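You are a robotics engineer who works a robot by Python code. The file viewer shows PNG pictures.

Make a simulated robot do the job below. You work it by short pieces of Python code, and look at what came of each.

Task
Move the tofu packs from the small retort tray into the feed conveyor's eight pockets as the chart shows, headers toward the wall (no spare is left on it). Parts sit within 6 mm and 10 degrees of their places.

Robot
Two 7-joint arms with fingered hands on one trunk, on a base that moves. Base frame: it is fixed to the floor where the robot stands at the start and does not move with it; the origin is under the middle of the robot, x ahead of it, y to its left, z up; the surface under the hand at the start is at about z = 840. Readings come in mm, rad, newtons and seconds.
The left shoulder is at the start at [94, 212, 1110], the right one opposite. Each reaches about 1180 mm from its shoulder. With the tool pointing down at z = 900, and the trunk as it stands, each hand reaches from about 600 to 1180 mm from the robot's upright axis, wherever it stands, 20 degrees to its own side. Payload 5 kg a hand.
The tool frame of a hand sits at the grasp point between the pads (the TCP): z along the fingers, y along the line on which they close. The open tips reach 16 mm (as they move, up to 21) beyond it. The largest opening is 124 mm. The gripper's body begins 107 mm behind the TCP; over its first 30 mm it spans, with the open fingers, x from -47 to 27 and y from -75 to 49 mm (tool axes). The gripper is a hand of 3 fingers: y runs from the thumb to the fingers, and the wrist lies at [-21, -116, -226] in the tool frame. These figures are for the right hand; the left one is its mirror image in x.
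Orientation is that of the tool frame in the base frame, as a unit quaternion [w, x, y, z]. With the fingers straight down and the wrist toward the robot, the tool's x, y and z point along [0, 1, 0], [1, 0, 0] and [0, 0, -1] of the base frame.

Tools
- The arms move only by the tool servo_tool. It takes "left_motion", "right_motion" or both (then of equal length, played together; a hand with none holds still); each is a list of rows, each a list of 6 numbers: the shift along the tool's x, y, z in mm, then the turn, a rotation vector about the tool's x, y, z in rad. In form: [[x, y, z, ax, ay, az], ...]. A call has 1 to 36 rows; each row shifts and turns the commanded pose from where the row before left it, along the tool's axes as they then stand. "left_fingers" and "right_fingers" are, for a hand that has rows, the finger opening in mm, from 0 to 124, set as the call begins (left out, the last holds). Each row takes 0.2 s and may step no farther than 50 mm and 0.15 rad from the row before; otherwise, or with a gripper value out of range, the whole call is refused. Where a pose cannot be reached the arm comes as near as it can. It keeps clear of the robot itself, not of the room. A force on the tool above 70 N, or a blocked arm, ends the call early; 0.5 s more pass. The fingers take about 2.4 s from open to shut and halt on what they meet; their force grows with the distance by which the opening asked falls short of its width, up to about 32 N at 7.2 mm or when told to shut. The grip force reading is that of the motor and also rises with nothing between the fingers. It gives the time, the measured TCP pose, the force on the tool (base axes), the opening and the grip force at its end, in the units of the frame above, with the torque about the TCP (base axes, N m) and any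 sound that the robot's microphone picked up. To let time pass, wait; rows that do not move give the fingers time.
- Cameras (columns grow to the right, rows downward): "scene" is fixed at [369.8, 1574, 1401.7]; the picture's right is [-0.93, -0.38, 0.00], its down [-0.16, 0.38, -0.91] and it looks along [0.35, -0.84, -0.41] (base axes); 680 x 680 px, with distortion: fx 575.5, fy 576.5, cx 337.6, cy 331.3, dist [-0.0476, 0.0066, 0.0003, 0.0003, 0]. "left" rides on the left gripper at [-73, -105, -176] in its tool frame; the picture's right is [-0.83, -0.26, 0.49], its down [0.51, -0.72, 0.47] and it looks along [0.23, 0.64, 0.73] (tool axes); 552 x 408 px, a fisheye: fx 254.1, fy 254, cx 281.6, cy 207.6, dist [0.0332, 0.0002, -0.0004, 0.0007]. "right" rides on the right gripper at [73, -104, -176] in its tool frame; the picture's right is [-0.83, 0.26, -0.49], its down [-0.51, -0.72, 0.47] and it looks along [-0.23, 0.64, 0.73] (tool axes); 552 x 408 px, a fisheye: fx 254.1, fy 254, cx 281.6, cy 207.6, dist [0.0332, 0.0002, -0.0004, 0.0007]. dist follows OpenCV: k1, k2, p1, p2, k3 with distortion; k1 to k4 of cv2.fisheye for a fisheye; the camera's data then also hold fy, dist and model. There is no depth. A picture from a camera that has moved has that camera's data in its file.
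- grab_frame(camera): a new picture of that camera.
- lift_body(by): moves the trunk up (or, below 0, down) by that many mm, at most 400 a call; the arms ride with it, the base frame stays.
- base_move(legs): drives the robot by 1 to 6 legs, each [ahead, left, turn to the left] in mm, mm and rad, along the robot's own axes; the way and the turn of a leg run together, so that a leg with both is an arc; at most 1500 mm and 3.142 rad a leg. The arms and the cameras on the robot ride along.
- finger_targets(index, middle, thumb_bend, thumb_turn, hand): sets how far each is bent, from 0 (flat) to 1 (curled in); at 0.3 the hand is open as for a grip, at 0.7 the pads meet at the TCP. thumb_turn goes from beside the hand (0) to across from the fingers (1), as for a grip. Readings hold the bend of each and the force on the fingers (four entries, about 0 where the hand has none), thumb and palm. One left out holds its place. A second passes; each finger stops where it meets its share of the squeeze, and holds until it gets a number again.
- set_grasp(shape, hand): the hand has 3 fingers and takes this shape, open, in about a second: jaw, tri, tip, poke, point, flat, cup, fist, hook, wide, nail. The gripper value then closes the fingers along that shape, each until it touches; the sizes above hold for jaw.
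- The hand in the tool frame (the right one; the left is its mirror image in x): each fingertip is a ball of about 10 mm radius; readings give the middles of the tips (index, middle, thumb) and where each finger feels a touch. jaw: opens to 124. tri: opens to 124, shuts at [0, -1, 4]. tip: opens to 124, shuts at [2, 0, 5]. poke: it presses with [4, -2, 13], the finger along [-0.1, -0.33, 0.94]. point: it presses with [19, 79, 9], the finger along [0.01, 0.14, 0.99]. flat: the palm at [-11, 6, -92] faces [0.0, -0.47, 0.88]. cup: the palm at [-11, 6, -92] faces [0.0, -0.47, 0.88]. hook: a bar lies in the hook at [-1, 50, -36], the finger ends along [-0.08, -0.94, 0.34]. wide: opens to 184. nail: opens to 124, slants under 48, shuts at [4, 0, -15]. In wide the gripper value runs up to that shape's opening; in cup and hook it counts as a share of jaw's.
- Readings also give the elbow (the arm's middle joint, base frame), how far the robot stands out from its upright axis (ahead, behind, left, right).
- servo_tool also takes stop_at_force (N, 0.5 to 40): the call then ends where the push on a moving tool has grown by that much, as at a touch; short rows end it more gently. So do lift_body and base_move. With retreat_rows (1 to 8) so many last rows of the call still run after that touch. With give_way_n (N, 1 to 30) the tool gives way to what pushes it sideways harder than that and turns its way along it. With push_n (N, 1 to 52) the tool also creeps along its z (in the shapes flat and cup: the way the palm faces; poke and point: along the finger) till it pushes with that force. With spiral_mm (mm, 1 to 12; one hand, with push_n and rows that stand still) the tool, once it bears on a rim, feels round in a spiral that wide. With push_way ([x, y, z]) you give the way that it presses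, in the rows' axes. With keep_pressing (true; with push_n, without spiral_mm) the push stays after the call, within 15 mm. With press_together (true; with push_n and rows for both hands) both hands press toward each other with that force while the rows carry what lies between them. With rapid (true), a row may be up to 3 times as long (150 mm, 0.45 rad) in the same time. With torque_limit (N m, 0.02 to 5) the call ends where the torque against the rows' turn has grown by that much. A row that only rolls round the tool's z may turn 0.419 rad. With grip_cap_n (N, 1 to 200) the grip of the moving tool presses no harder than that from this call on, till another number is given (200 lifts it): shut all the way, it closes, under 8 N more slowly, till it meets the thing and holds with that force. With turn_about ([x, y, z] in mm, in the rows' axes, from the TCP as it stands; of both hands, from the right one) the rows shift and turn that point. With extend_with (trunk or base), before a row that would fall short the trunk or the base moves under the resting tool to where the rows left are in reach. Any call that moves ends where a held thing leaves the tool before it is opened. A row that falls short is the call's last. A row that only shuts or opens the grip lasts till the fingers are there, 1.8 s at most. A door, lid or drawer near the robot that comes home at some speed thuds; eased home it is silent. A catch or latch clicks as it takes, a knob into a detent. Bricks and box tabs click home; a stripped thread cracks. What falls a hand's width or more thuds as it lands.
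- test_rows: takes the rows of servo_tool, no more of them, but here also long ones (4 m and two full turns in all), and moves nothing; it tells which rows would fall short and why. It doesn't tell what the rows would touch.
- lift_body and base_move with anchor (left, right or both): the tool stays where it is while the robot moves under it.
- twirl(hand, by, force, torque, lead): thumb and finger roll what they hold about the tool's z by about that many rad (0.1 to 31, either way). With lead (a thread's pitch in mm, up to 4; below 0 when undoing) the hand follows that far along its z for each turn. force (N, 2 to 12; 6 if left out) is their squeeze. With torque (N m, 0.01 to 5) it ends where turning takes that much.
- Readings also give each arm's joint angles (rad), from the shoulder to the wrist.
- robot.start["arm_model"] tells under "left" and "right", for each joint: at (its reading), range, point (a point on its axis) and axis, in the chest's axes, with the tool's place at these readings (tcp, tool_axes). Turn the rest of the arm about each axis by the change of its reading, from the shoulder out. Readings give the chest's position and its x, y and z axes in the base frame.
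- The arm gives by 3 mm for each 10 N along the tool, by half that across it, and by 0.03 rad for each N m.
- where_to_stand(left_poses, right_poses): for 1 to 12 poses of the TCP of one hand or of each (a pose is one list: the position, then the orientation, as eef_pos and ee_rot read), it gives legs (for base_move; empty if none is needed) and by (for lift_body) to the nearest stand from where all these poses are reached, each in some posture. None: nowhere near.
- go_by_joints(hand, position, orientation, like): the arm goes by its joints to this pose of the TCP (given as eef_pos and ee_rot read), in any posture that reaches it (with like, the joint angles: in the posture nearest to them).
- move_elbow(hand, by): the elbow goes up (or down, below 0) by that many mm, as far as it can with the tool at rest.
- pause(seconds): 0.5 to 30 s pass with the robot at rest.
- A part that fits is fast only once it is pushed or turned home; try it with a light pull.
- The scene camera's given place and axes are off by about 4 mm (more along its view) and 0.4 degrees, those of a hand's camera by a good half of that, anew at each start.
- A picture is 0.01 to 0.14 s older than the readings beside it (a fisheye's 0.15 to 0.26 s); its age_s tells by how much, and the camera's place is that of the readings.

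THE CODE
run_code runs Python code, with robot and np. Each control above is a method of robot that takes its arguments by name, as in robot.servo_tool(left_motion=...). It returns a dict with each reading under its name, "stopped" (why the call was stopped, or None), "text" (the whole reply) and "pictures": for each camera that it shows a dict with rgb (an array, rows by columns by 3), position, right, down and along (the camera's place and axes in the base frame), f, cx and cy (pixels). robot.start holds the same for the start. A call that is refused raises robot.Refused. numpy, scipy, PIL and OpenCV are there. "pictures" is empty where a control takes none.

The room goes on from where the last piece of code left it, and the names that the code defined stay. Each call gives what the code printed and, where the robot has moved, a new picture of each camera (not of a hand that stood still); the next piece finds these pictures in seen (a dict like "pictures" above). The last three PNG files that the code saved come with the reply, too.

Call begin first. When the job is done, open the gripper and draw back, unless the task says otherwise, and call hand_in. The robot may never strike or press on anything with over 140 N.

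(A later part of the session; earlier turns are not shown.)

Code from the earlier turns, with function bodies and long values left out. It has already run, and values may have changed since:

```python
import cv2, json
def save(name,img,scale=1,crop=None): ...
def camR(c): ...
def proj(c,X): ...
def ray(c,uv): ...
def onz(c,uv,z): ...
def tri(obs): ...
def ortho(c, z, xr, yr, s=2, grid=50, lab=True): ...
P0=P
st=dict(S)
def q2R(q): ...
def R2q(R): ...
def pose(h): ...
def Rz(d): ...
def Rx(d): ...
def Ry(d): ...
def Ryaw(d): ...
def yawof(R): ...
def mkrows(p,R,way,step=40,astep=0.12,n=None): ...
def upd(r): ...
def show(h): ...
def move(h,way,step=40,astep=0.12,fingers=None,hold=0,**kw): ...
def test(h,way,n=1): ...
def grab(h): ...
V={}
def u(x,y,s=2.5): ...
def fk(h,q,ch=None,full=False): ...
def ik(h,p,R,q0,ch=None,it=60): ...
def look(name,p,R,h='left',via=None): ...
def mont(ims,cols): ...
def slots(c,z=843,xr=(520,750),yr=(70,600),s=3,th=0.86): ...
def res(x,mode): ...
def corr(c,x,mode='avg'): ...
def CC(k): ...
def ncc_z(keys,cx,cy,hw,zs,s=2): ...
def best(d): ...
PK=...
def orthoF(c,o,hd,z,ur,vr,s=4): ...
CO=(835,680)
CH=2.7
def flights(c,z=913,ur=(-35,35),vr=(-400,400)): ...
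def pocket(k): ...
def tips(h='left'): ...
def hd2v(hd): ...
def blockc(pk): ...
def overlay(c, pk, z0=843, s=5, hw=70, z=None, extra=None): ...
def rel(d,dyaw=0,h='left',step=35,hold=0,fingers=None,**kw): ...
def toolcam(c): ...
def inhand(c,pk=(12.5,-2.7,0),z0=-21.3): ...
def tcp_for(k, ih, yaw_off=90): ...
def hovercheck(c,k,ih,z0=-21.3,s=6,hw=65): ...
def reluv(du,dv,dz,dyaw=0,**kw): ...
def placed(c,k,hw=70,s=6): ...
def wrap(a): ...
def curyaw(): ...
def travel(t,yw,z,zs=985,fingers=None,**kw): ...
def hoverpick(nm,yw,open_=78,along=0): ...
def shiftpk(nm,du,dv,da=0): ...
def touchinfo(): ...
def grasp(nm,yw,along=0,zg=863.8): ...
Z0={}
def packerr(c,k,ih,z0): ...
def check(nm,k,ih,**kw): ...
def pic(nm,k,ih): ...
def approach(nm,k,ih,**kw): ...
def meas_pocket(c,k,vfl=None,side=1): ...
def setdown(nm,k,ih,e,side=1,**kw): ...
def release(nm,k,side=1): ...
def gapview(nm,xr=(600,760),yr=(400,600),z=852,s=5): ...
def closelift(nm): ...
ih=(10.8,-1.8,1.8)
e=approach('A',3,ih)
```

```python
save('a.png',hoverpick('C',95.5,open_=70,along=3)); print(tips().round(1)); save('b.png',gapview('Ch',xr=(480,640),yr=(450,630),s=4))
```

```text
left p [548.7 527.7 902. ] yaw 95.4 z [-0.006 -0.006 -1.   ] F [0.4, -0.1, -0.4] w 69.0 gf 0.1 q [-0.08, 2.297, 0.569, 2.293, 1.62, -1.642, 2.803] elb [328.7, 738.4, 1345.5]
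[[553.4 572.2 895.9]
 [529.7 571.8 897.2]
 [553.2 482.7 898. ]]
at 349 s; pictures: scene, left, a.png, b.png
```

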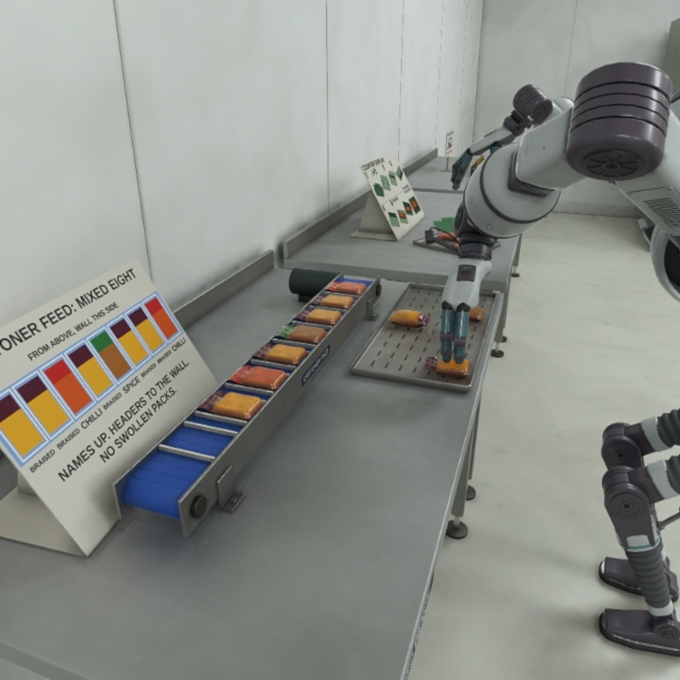

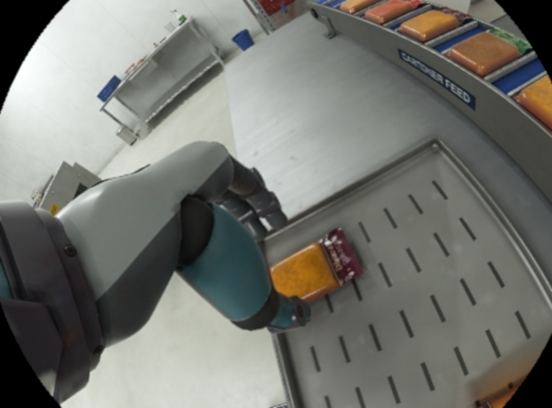

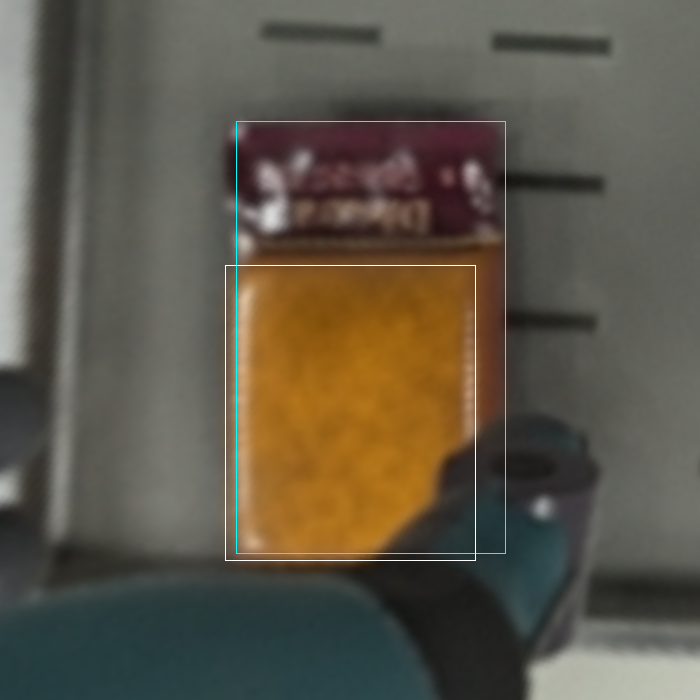

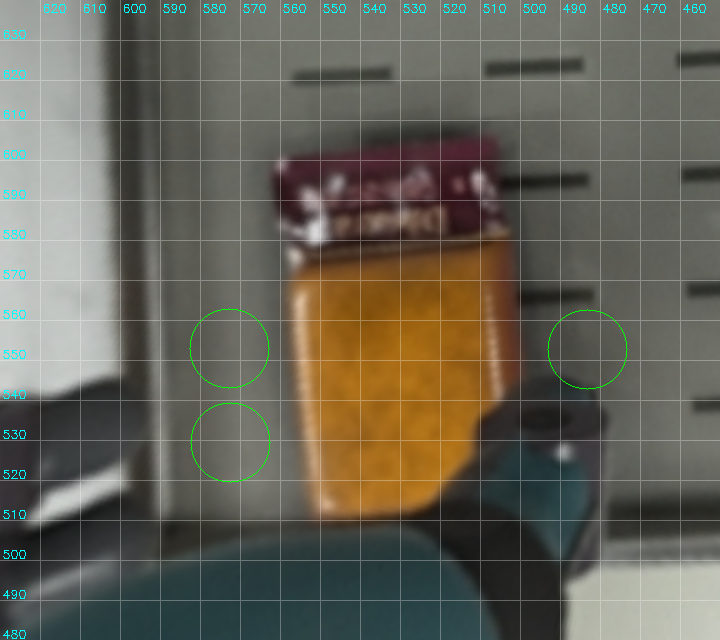

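```python
print(grasp('C',95.5,along=3,zg=864.3),Z0['C'])
save('a.png',mont([inhand(V['Cg'],(10,-2,0),Z0['C']),inhand(V['Cl'],(10,-2,0),Z0['C'])],2))
```

```text
left p [550.6 526.5 863.5] yaw 95.3 z [ 0.    -0.002 -1.   ] F [0.6, -0.3, 0.0] w 69.0 gf 0.0 q [-0.152, 2.32, 0.548, 2.292, 1.56, -1.59, 2.859] elb [350.1, 732.4, 1330.8]
left p [550.7 526.6 863.5] yaw 95.3 z [ 0.002 -0.002 -1.   ] F [0.1, 1.1, -0.7] w 47.8 gf 5.8 q [-0.152, 2.32, 0.548, 2.292, 1.56, -1.59, 2.859] elb [350.1, 732.4, 1330.8]
w 47.8 ff [3.2, 3.0, 0.0, 0.0, 6.3, 0.1] tips [[-9.8, 31.3, 4.7], [14.8, 31.8, 5.1], [-0.2, -36.7, 4.6]] touch [[-9.5, 25.4, 4.9], [14.6, 24.4, 5.1], [-0.3, -27.8, 3.7]]
w 47.8 ff [3.1, 3.0, 0.1, 0.1, 6.3, 0.0] tips [[-9.8, 31.3, 4.7], [14.8, 31.8, 5.1], [-0.2, -36.7, 4.6]] touch [[-8.8, 25.2, 4.7], [14.7, 24.2, 5.0], [-0.4, -27.9, 4.0]]
True -21.0
at 357 s; pictures: scene, left, a.png
```

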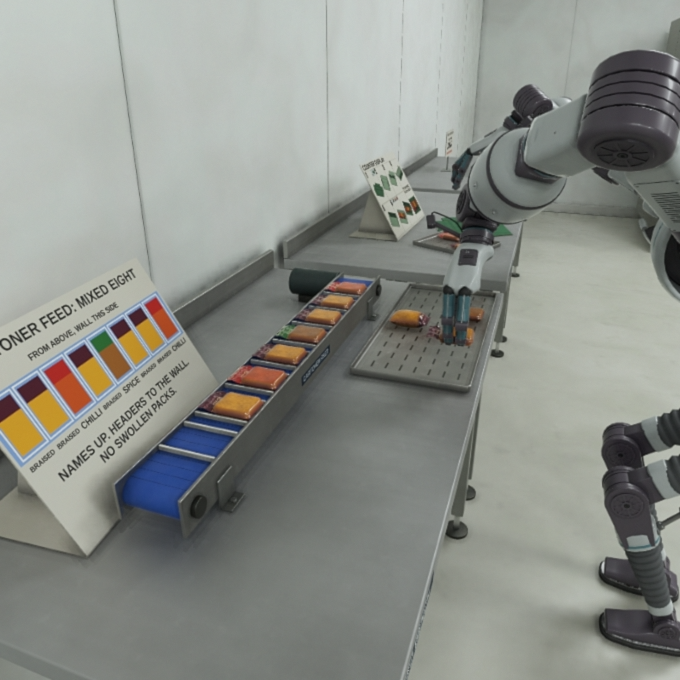

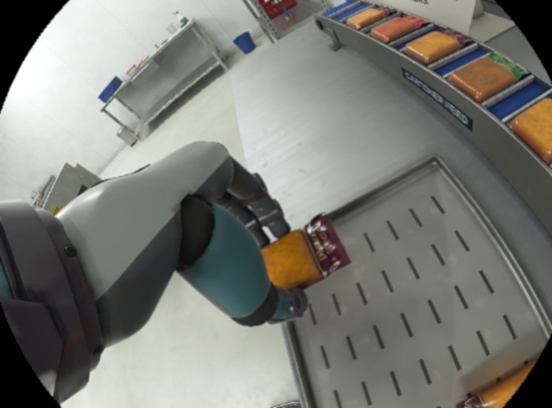

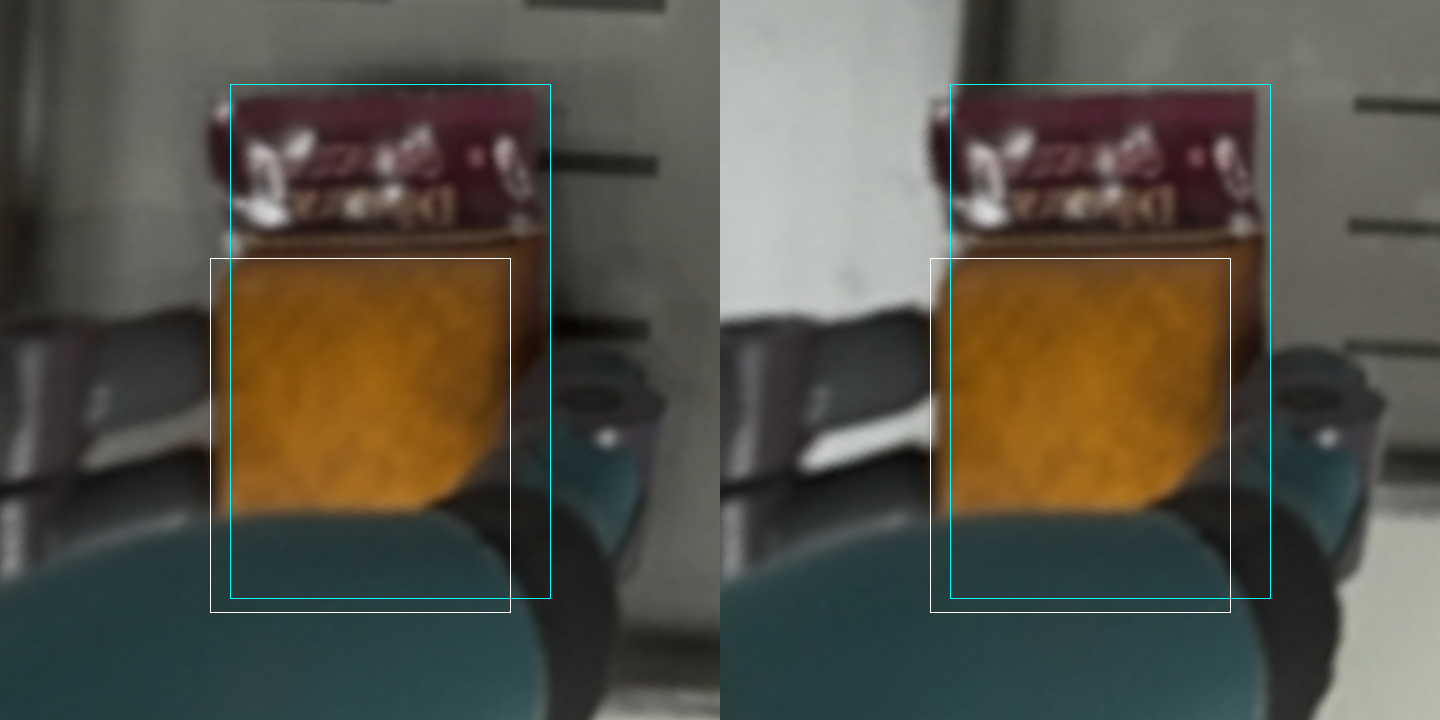

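```python
ih=(8.2,-1.7,0.9); travel((740,900),92,985); e=approach('C',1,ih)
```

```text
left p [738.2 901.2 989. ] yaw 92.4 z [ 0.006  0.    -1.   ] F [0.4, 0.4, -1.9] w 47.5 gf 6.1 q [-0.047, 2.154, 0.387, 1.408, 1.442, -1.438, 1.81] elb [285.8, 783.8, 1304.7]
left p [ 815.4 1006.9  955.6] yaw 91.6 z [-0.002 -0.    -1.   ] F [1.1, -0.9, -0.7] w 47.5 gf 5.6 q [-0.41, 2.271, 0.508, 0.862, 1.59, -1.265, 1.499] elb [380.8, 746.5, 1249.9]
w 47.5 ff [3.2, 2.9, 0.0, 0.1, 6.2, 0.1] tips [[-9.8, 31.3, 4.7], [14.8, 31.8, 5.1], [-0.2, -36.7, 4.6]] touch [[-9.7, 25.8, 4.9], [14.8, 24.5, 4.7], [0.2, -28.0, 4.1]]
C2 pocket [0.1 0.2 0.5] pack [  0.1  -0.5 934.5  -0.2]
C3 pocket [-0.5 -0.2  0.4] pack [ -1.7   1.8 920.2  -0.1]
pack vs pocket u,v -1.7 1.8  bottom z 920.2  angle -0.1
err [ -1.2   2.  920.2  -0.1]
at 368 s; pictures: scene, left, a.png
```

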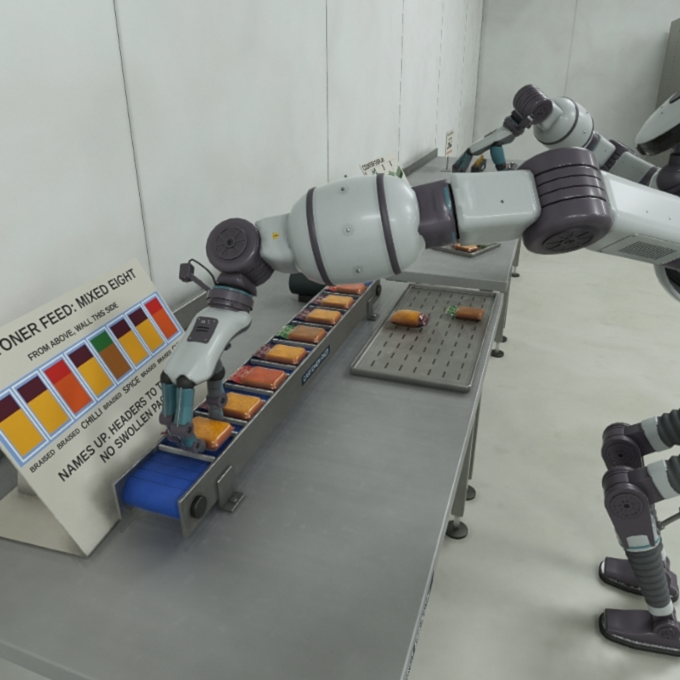

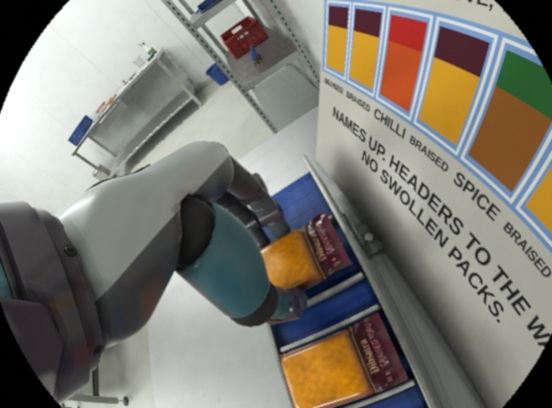

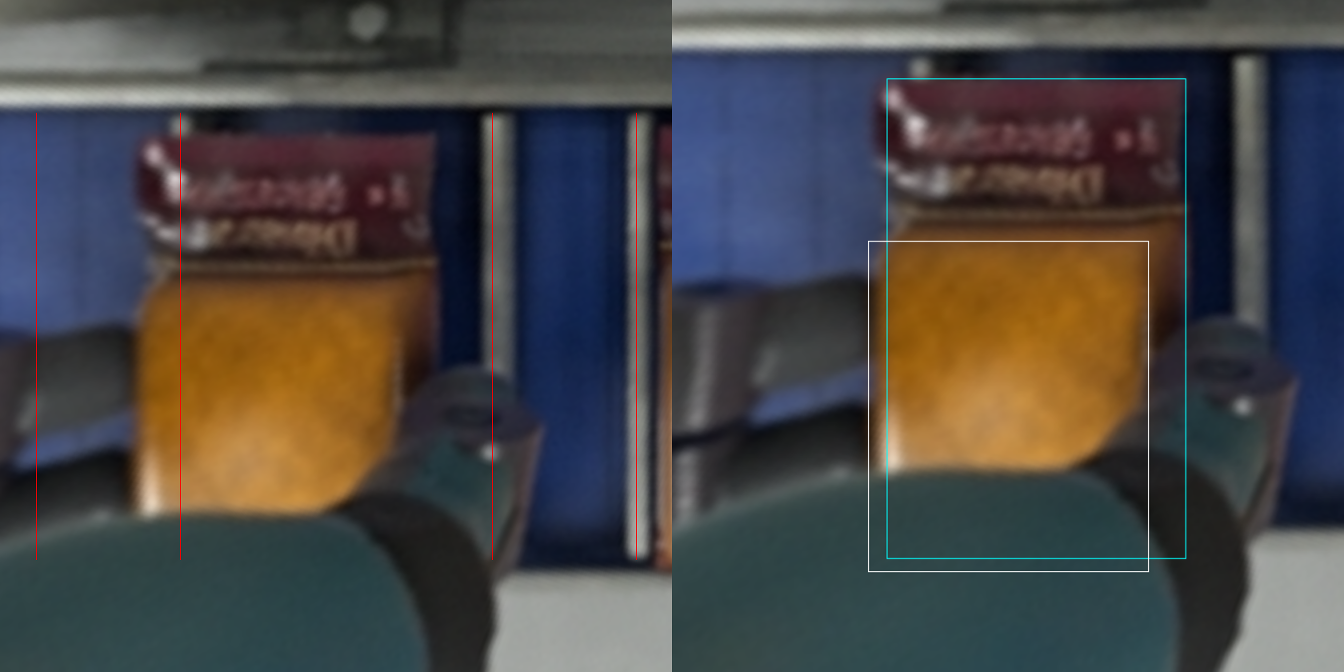

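```python
reluv(1.5,-1.7,0,hold=1); e=check('C3b',1,ih); print(e); e[0]-=0.5; e[1]-=0.3
if np.abs(e[:2]).max()<2.5: setdown('C',1,ih,e)
```

```text
C3b pocket [ 0.1 -0.3  1.2] pack [  0.1  -0.6 919.2  -0.1]
[ -0.05430707  -0.29502788 919.17003375  -0.14441683]
STOPPED: stopped in row 8 (left hand): the force on the tool changed by as much as was asked; the commanded pose now lies on the row's line, as far along as the tool got
C4 pocket [-0.4 -0.3  0.4] pack [  0.1  -0.  912.4  -0.1]
left p [ 816.3 1008.8  933.9] yaw 91.7 z [-0.004 -0.    -1.   ] F [0.2, -0.2, 0.0] w 47.6 gf 6.0 q [-0.44, 2.267, 0.508, 0.866, 1.587, -1.241, 1.518] elb [386.7, 748.7, 1240.1]
w 47.6 ff [3.4, 3.8, 0.0, 0.1, 6.5, 0.1] tips [[-9.8, 31.3, 4.7], [14.8, 31.8, 5.1], [-0.2, -36.7, 4.6]] touch [[-9.1, 25.2, 5.0], [14.1, 24.9, 7.0], [0.5, -27.9, 4.4]]
err [  0.4   0.3 912.4  -0.1]
left p [ 814.8 1008.1  934.8] yaw 91.7 z [-0.004 -0.    -1.   ] F [0.6, -0.5, 0.4] w 61.9 gf 0.1 q [-0.436, 2.265, 0.508, 0.871, 1.585, -1.243, 1.52] elb [385.7, 748.8, 1240.7]
left p [ 760.2 1076.9  975.8] yaw 91.7 z [-0.002 -0.    -1.   ] F [0.4, 0.2, -0.4] w 61.9 gf 0.1 q [-0.333, 2.169, 0.483, 0.85, 1.546, -1.25, 1.393] elb [341.9, 776.8, 1248.1]
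at 378 s; pictures: scene, left, a.png
```

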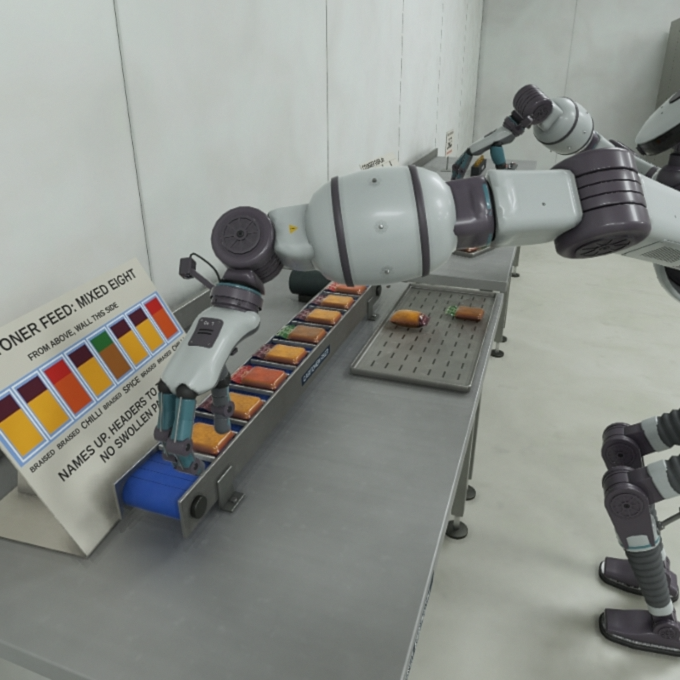

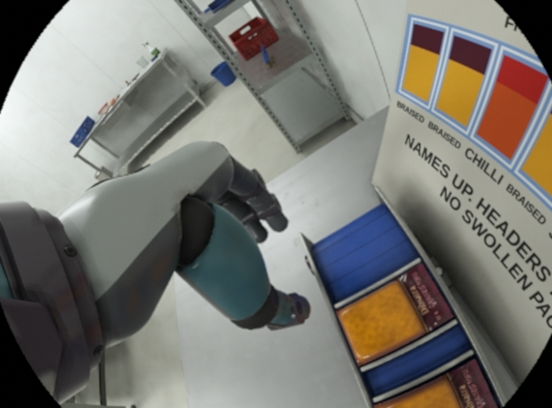

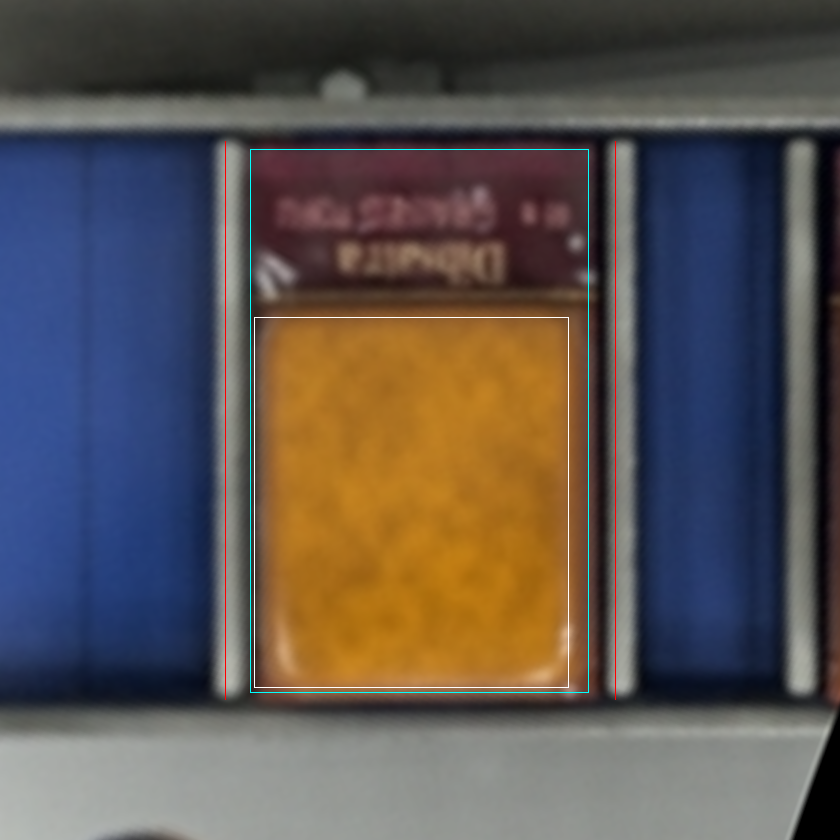

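```python
travel((760,1040),40,990,zs=990); V['Z1']=grab('left')
for nm,t,yw in [('Z2',(790,1000),10),('Z3',(800,860),10),('Z4',(810,720),10),('Z5',(820,570),5),('Z6',(830,470),0)]:
    travel(t,yw,990,zs=990); V[nm]=grab('left')
KS={1:['C5','Z1','Z2'],2:['B5','Z1','Z2'],3:['A5','Z2','Z3'],4:['D5','Z3','Z2'],5:['F5','Z4','Z3'],6:['H5','Z4','Z3'],7:['J5','Z5','Z4'],8:['I5','Z5','Z6']}
for k in range(1,9):
    out=[]
    for du,dv in [(-30,0),(2,0),(-14,12),(-14,-12)]:
        q=pocket(k)+du*hd2v(CH)+dv*hd2v(CH+90); hw=(9,18) if dv==0 else (22,9)
        b=best(ncc_z(KS[k],*q,hw,list(np.arange(918,938,0.5)),s=3)); out.append((float(b[0]),b[1]))
    print(k,out)
save('a.png',mont([orthoF(CC(k),CO,CH,916,(-60,70),vr,3.4)[0] for k,vr in [('Z2',(-10,390)),('Z4',(-390,10))]],1))
save('b.png',np.vstack([np.hstack([placed(V[n],k,hw=55,s=3.3) for k,n in row]) for row in [[(1,'Z1'),(2,'Z2'),(3,'Z3'),(4,'Z3')],[(5,'Z4'),(6,'Z4'),(7,'Z5'),(8,'Z6')]]]))
```

```text
left p [ 759.8 1040.2  990.3] yaw 39.9 z [ 0.009  0.    -1.   ] F [0.3, 0.3, 0.1] w 61.9 gf 0.0 q [-0.12, 1.923, 0.574, 1.1, 1.573, -0.941, 0.546] elb [238.8, 833.3, 1225.8]
left p [ 789.9 1000.4  988.2] yaw 10.0 z [-0.     0.003 -1.   ] F [0.1, -0.4, -0.3] w 61.9 gf 0.0 q [-0.293, 1.946, 0.764, 0.972, 1.967, -0.922, -0.185] elb [269.1, 829.5, 1211.5]
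left p [800.1 861.6 991. ] yaw 10.1 z [-0.006 -0.008 -1.   ] F [0.1, 0.9, -0.7] w 61.9 gf 0.1 q [-0.131, 1.932, 0.665, 1.351, 1.717, -0.895, 0.234] elb [244.0, 830.6, 1224.6]
left p [810.2 718.6 989.7] yaw 10.1 z [ 0.003  0.    -1.   ] F [0.1, -0.1, -0.7] w 61.9 gf 0.1 q [-0.086, 2.023, 0.618, 1.609, 1.546, -0.873, 0.625] elb [262.5, 813.0, 1262.6]
left p [820.6 572.1 988.4] yaw 5.0 z [-0.     0.008 -1.   ] F [-0.5, 1.1, -0.3] w 61.9 gf 0.0 q [-0.131, 2.183, 0.661, 1.749, 1.489, -0.846, 0.853] elb [313.2, 771.6, 1303.6]
left p [831.3 467.9 992.4] yaw -0.1 z [-0.001  0.001 -1.   ] F [-0.2, -0.4, -0.4] w 61.9 gf 0.0 q [-0.185, 2.316, 0.73, 1.773, 1.501, -0.82, 0.934] elb [356.0, 728.4, 1328.6]
1 [(926.5, 0.4), (927.5, 0.28), (934.5, 0.54), (926.5, 0.37)]
2 [(925.0, 0.48), (924.5, 0.37), (925.0, 0.39), (925.0, 0.46)]
3 [(924.5, 0.69), (924.5, 0.57), (924.5, 0.58), (924.5, 0.7)]
4 [(923.5, 0.38), (923.5, 0.79), (924.0, 0.74), (923.5, 0.36)]
5 [(926.0, 0.84), (926.0, 0.72), (926.0, 0.68), (926.0, 0.83)]
6 [(918.0, nan), (935.0, 0.13), (925.0, 0.27), (925.5, 0.19)]
7 [(924.0, 0.38), (926.5, 0.85), (926.5, 0.87), (924.0, 0.4)]
8 [(925.0, 0.8), (925.5, 0.74), (925.0, 0.73), (925.0, 0.79)]
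at 393 s; pictures: scene, left, a.png, b.png
```

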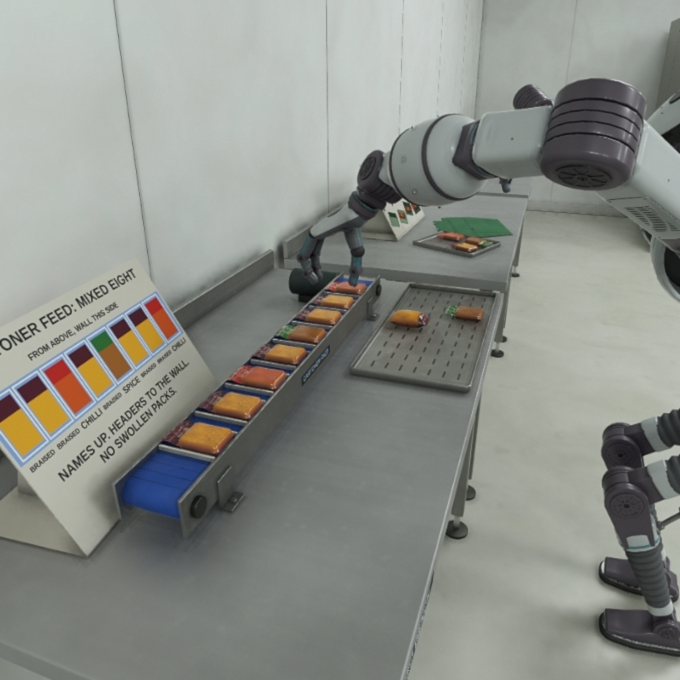

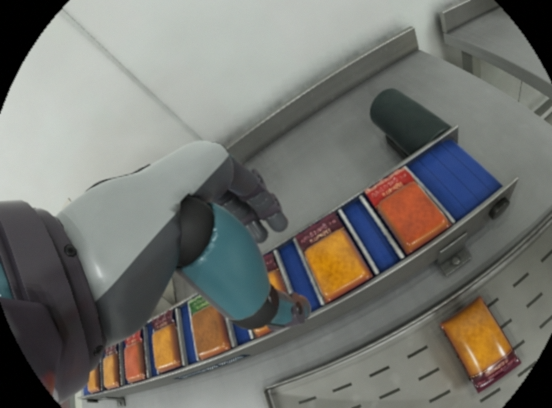

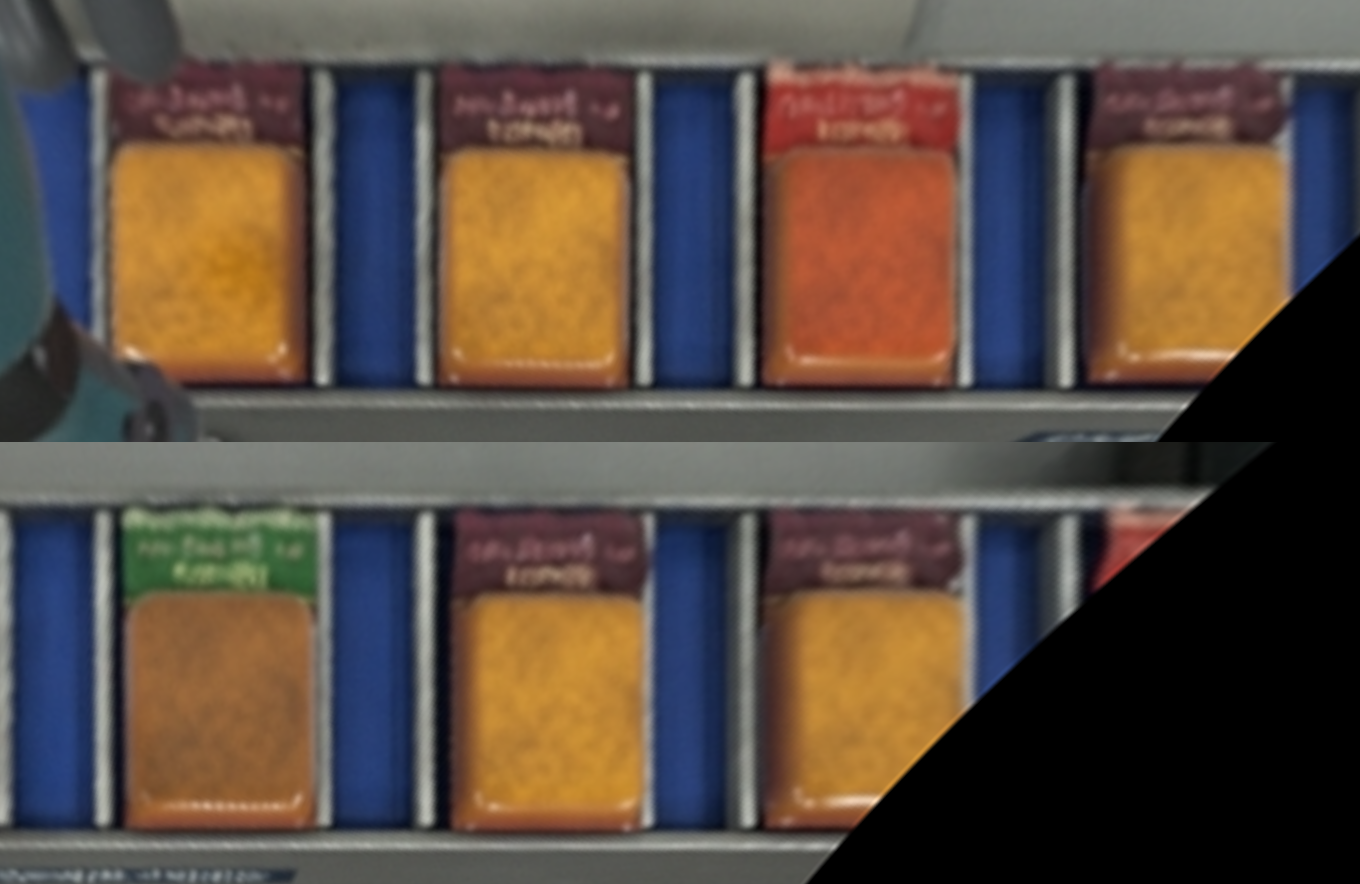

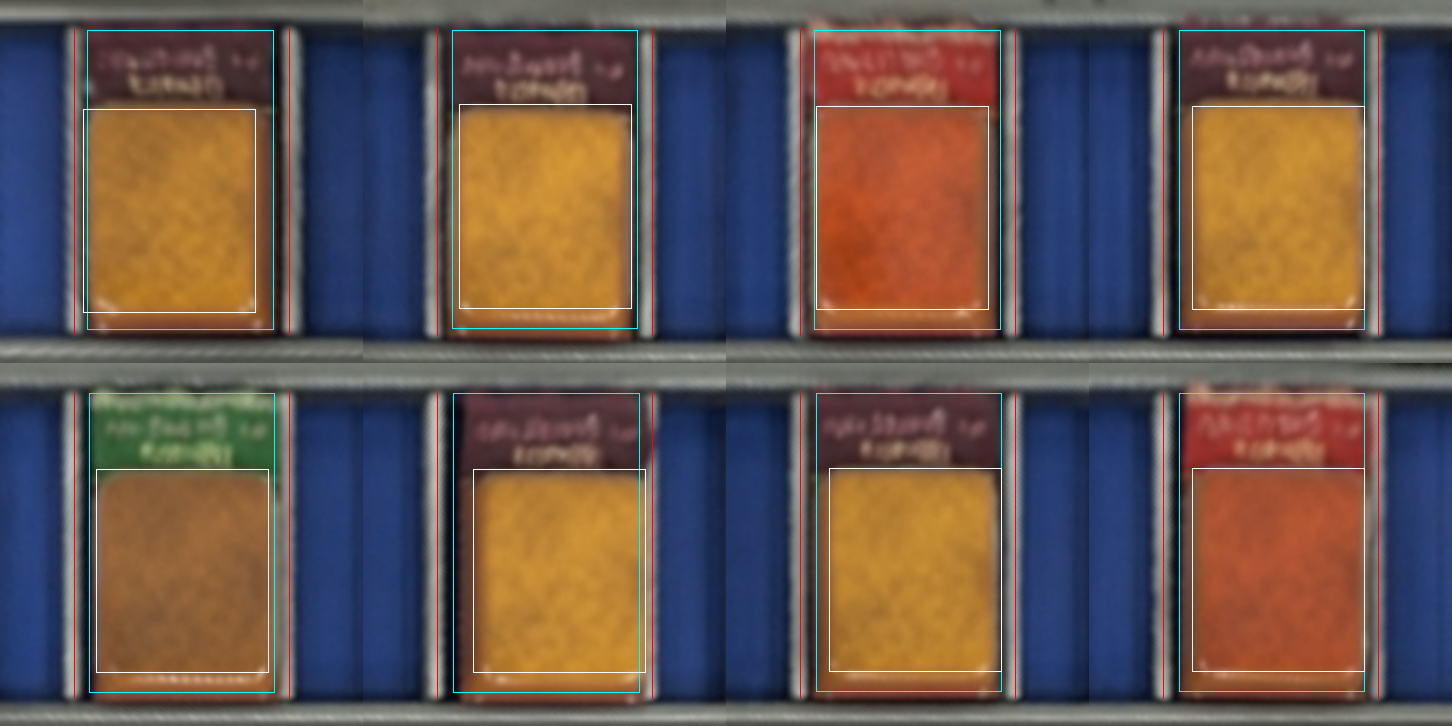

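```python
for k,keys in [(6,['H5','Z4']),(6,['H5','Z5']),(6,['Z4','Z5']),(1,['C5','Z1']),(1,['C5','Z2']),(2,['C5','Z2']),(7,['Z5','Z6'])]:
    out=[]
    for du,dv in [(-26,0),(0,0),(-13,9),(-13,-9)]:
        q=pocket(k)+du*hd2v(CH)+dv*hd2v(CH+90); hw=(9,16) if dv==0 else (20,8)
        b=best(ncc_z(keys,*q,hw,list(np.arange(918,938,0.5)),s=3)); out.append((float(b[0]),b[1]))
    print(k,keys,out)
move('left',[((800,520,1060),Ryaw(0)),((600,720,1150),Ryaw(0))],fingers=124); upd(robot.pause(seconds=1.5)); show('left'); show('right')
V['E']=grab('left'); sc=grab('scene')
save('a.png',np.hstack([cv2.resize(P0['scene']['rgb'][200:570,0:530],None,fx=1.5,fy=1.5),cv2.resize(sc['rgb'][200:570,0:530],None,fx=1.5,fy=1.5)]))
save('b.png',ortho(CC('E'),852,(480,800),(40,640),2,grid=50))
```

```text
6 ['H5', 'Z4'] [(925.5, 0.69), (925.0, 0.61), (925.5, 0.72), (926.0, 0.68)]
6 ['H5', 'Z5'] [(927.5, 0.69), (928.5, 0.5), (927.5, 0.66), (927.5, 0.67)]
6 ['Z4', 'Z5'] [(926.5, 0.9), (926.5, 0.86), (926.5, 0.88), (926.5, 0.9)]
1 ['C5', 'Z1'] [(927.0, 0.82), (927.0, 0.69), (927.0, 0.75), (926.5, 0.8)]
1 ['C5', 'Z2'] [(926.5, 0.08), (918.0, 0.17), (927.0, -0.0), (918.0, 0.17)]
2 ['C5', 'Z2'] [(918.0, 0.12), (921.0, 0.07), (933.5, 0.11), (918.0, nan)]
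7 ['Z5', 'Z6'] [(927.0, 0.95), (926.5, 0.88), (927.0, 0.94), (927.0, 0.91)]
left p [ 601.1  720.5 1145.2] yaw -0.1 z [ 0.003 -0.008 -1.   ] F [0.3, 0.0, -0.3] w 116.4 gf 0.0 q [0.456, 1.606, 0.728, 1.916, 1.574, -1.487, 0.37] elb [128.8, 867.2, 1145.8]
right p [ 621.7 -140.  1101.9] yaw -0.0 z [ 0.001 -0.001 -1.   ] F [-0.4, -0.2, -0.8] w 123.8 gf 0.0 q [2.327, 1.285, -1.18, 2.201, 1.403, -1.576, 0.888] elb [259.6, -480.8, 1143.9]
at 398 s; pictures: scene, left, a.png, b.png
```

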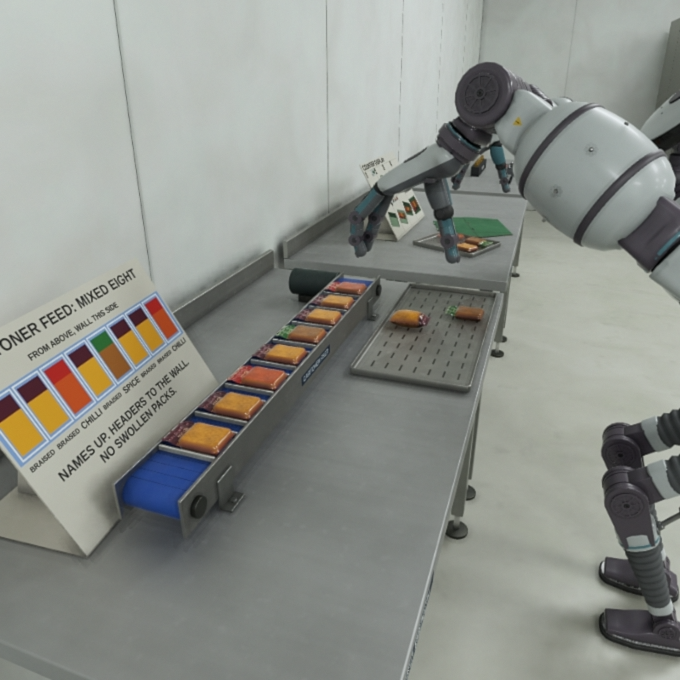

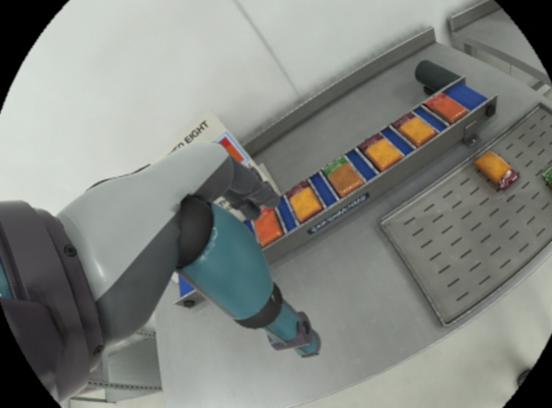

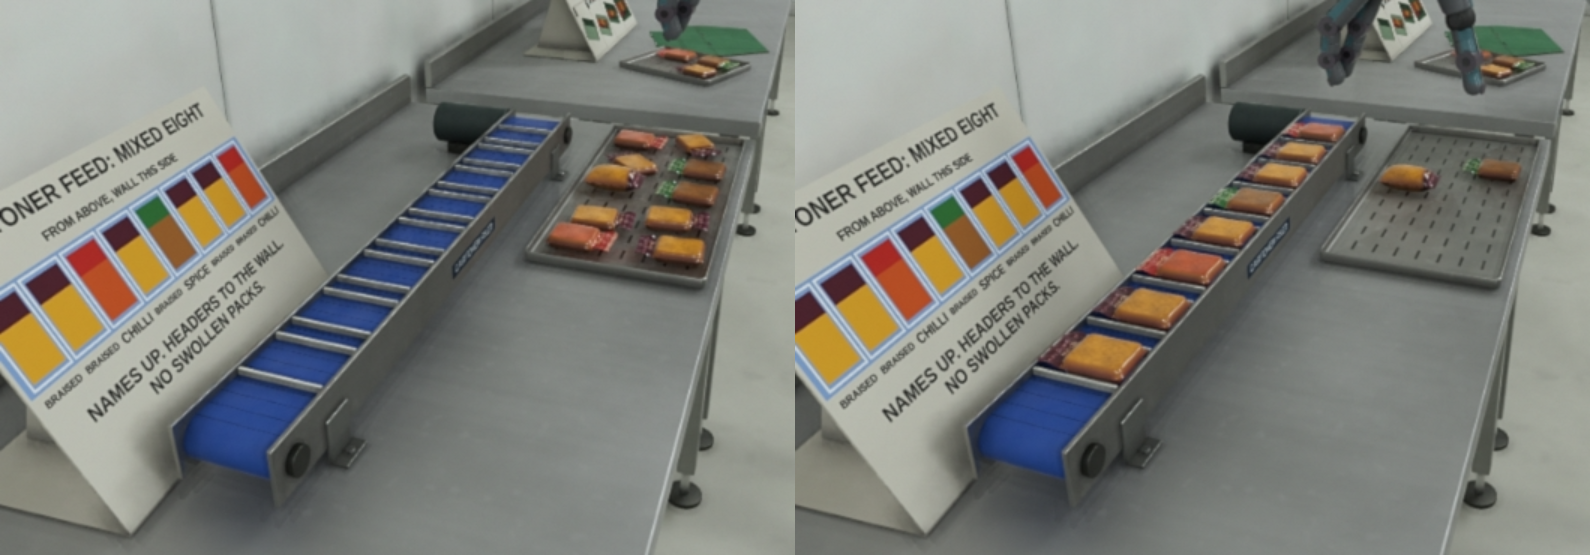

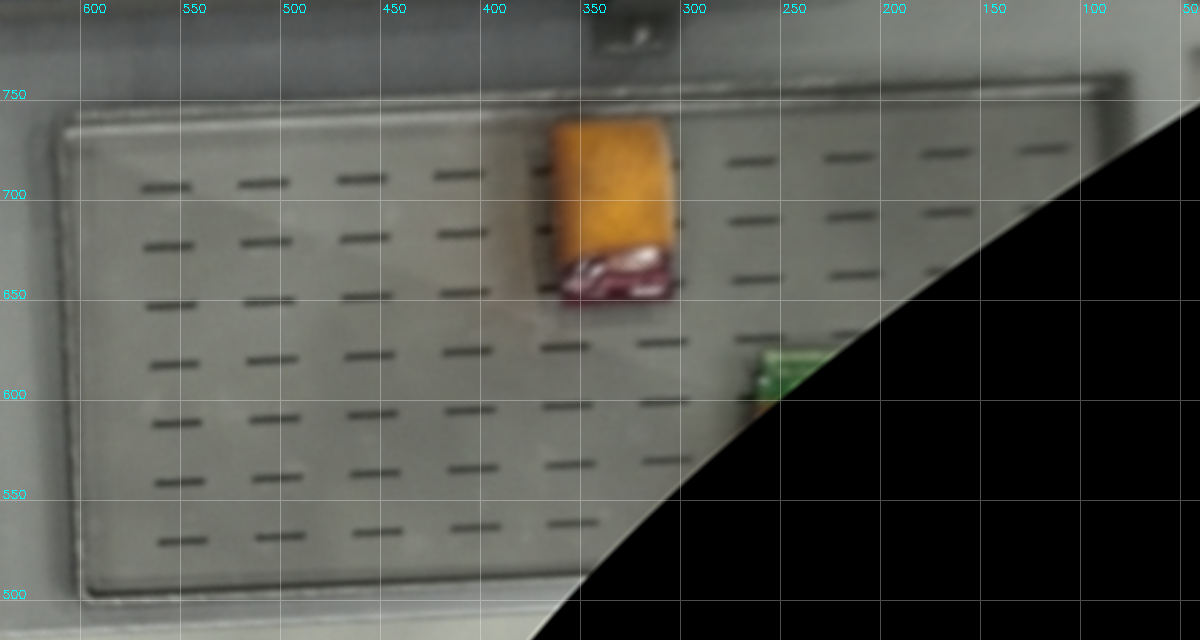

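Request:
hand_in()

```text
Handed in.
```

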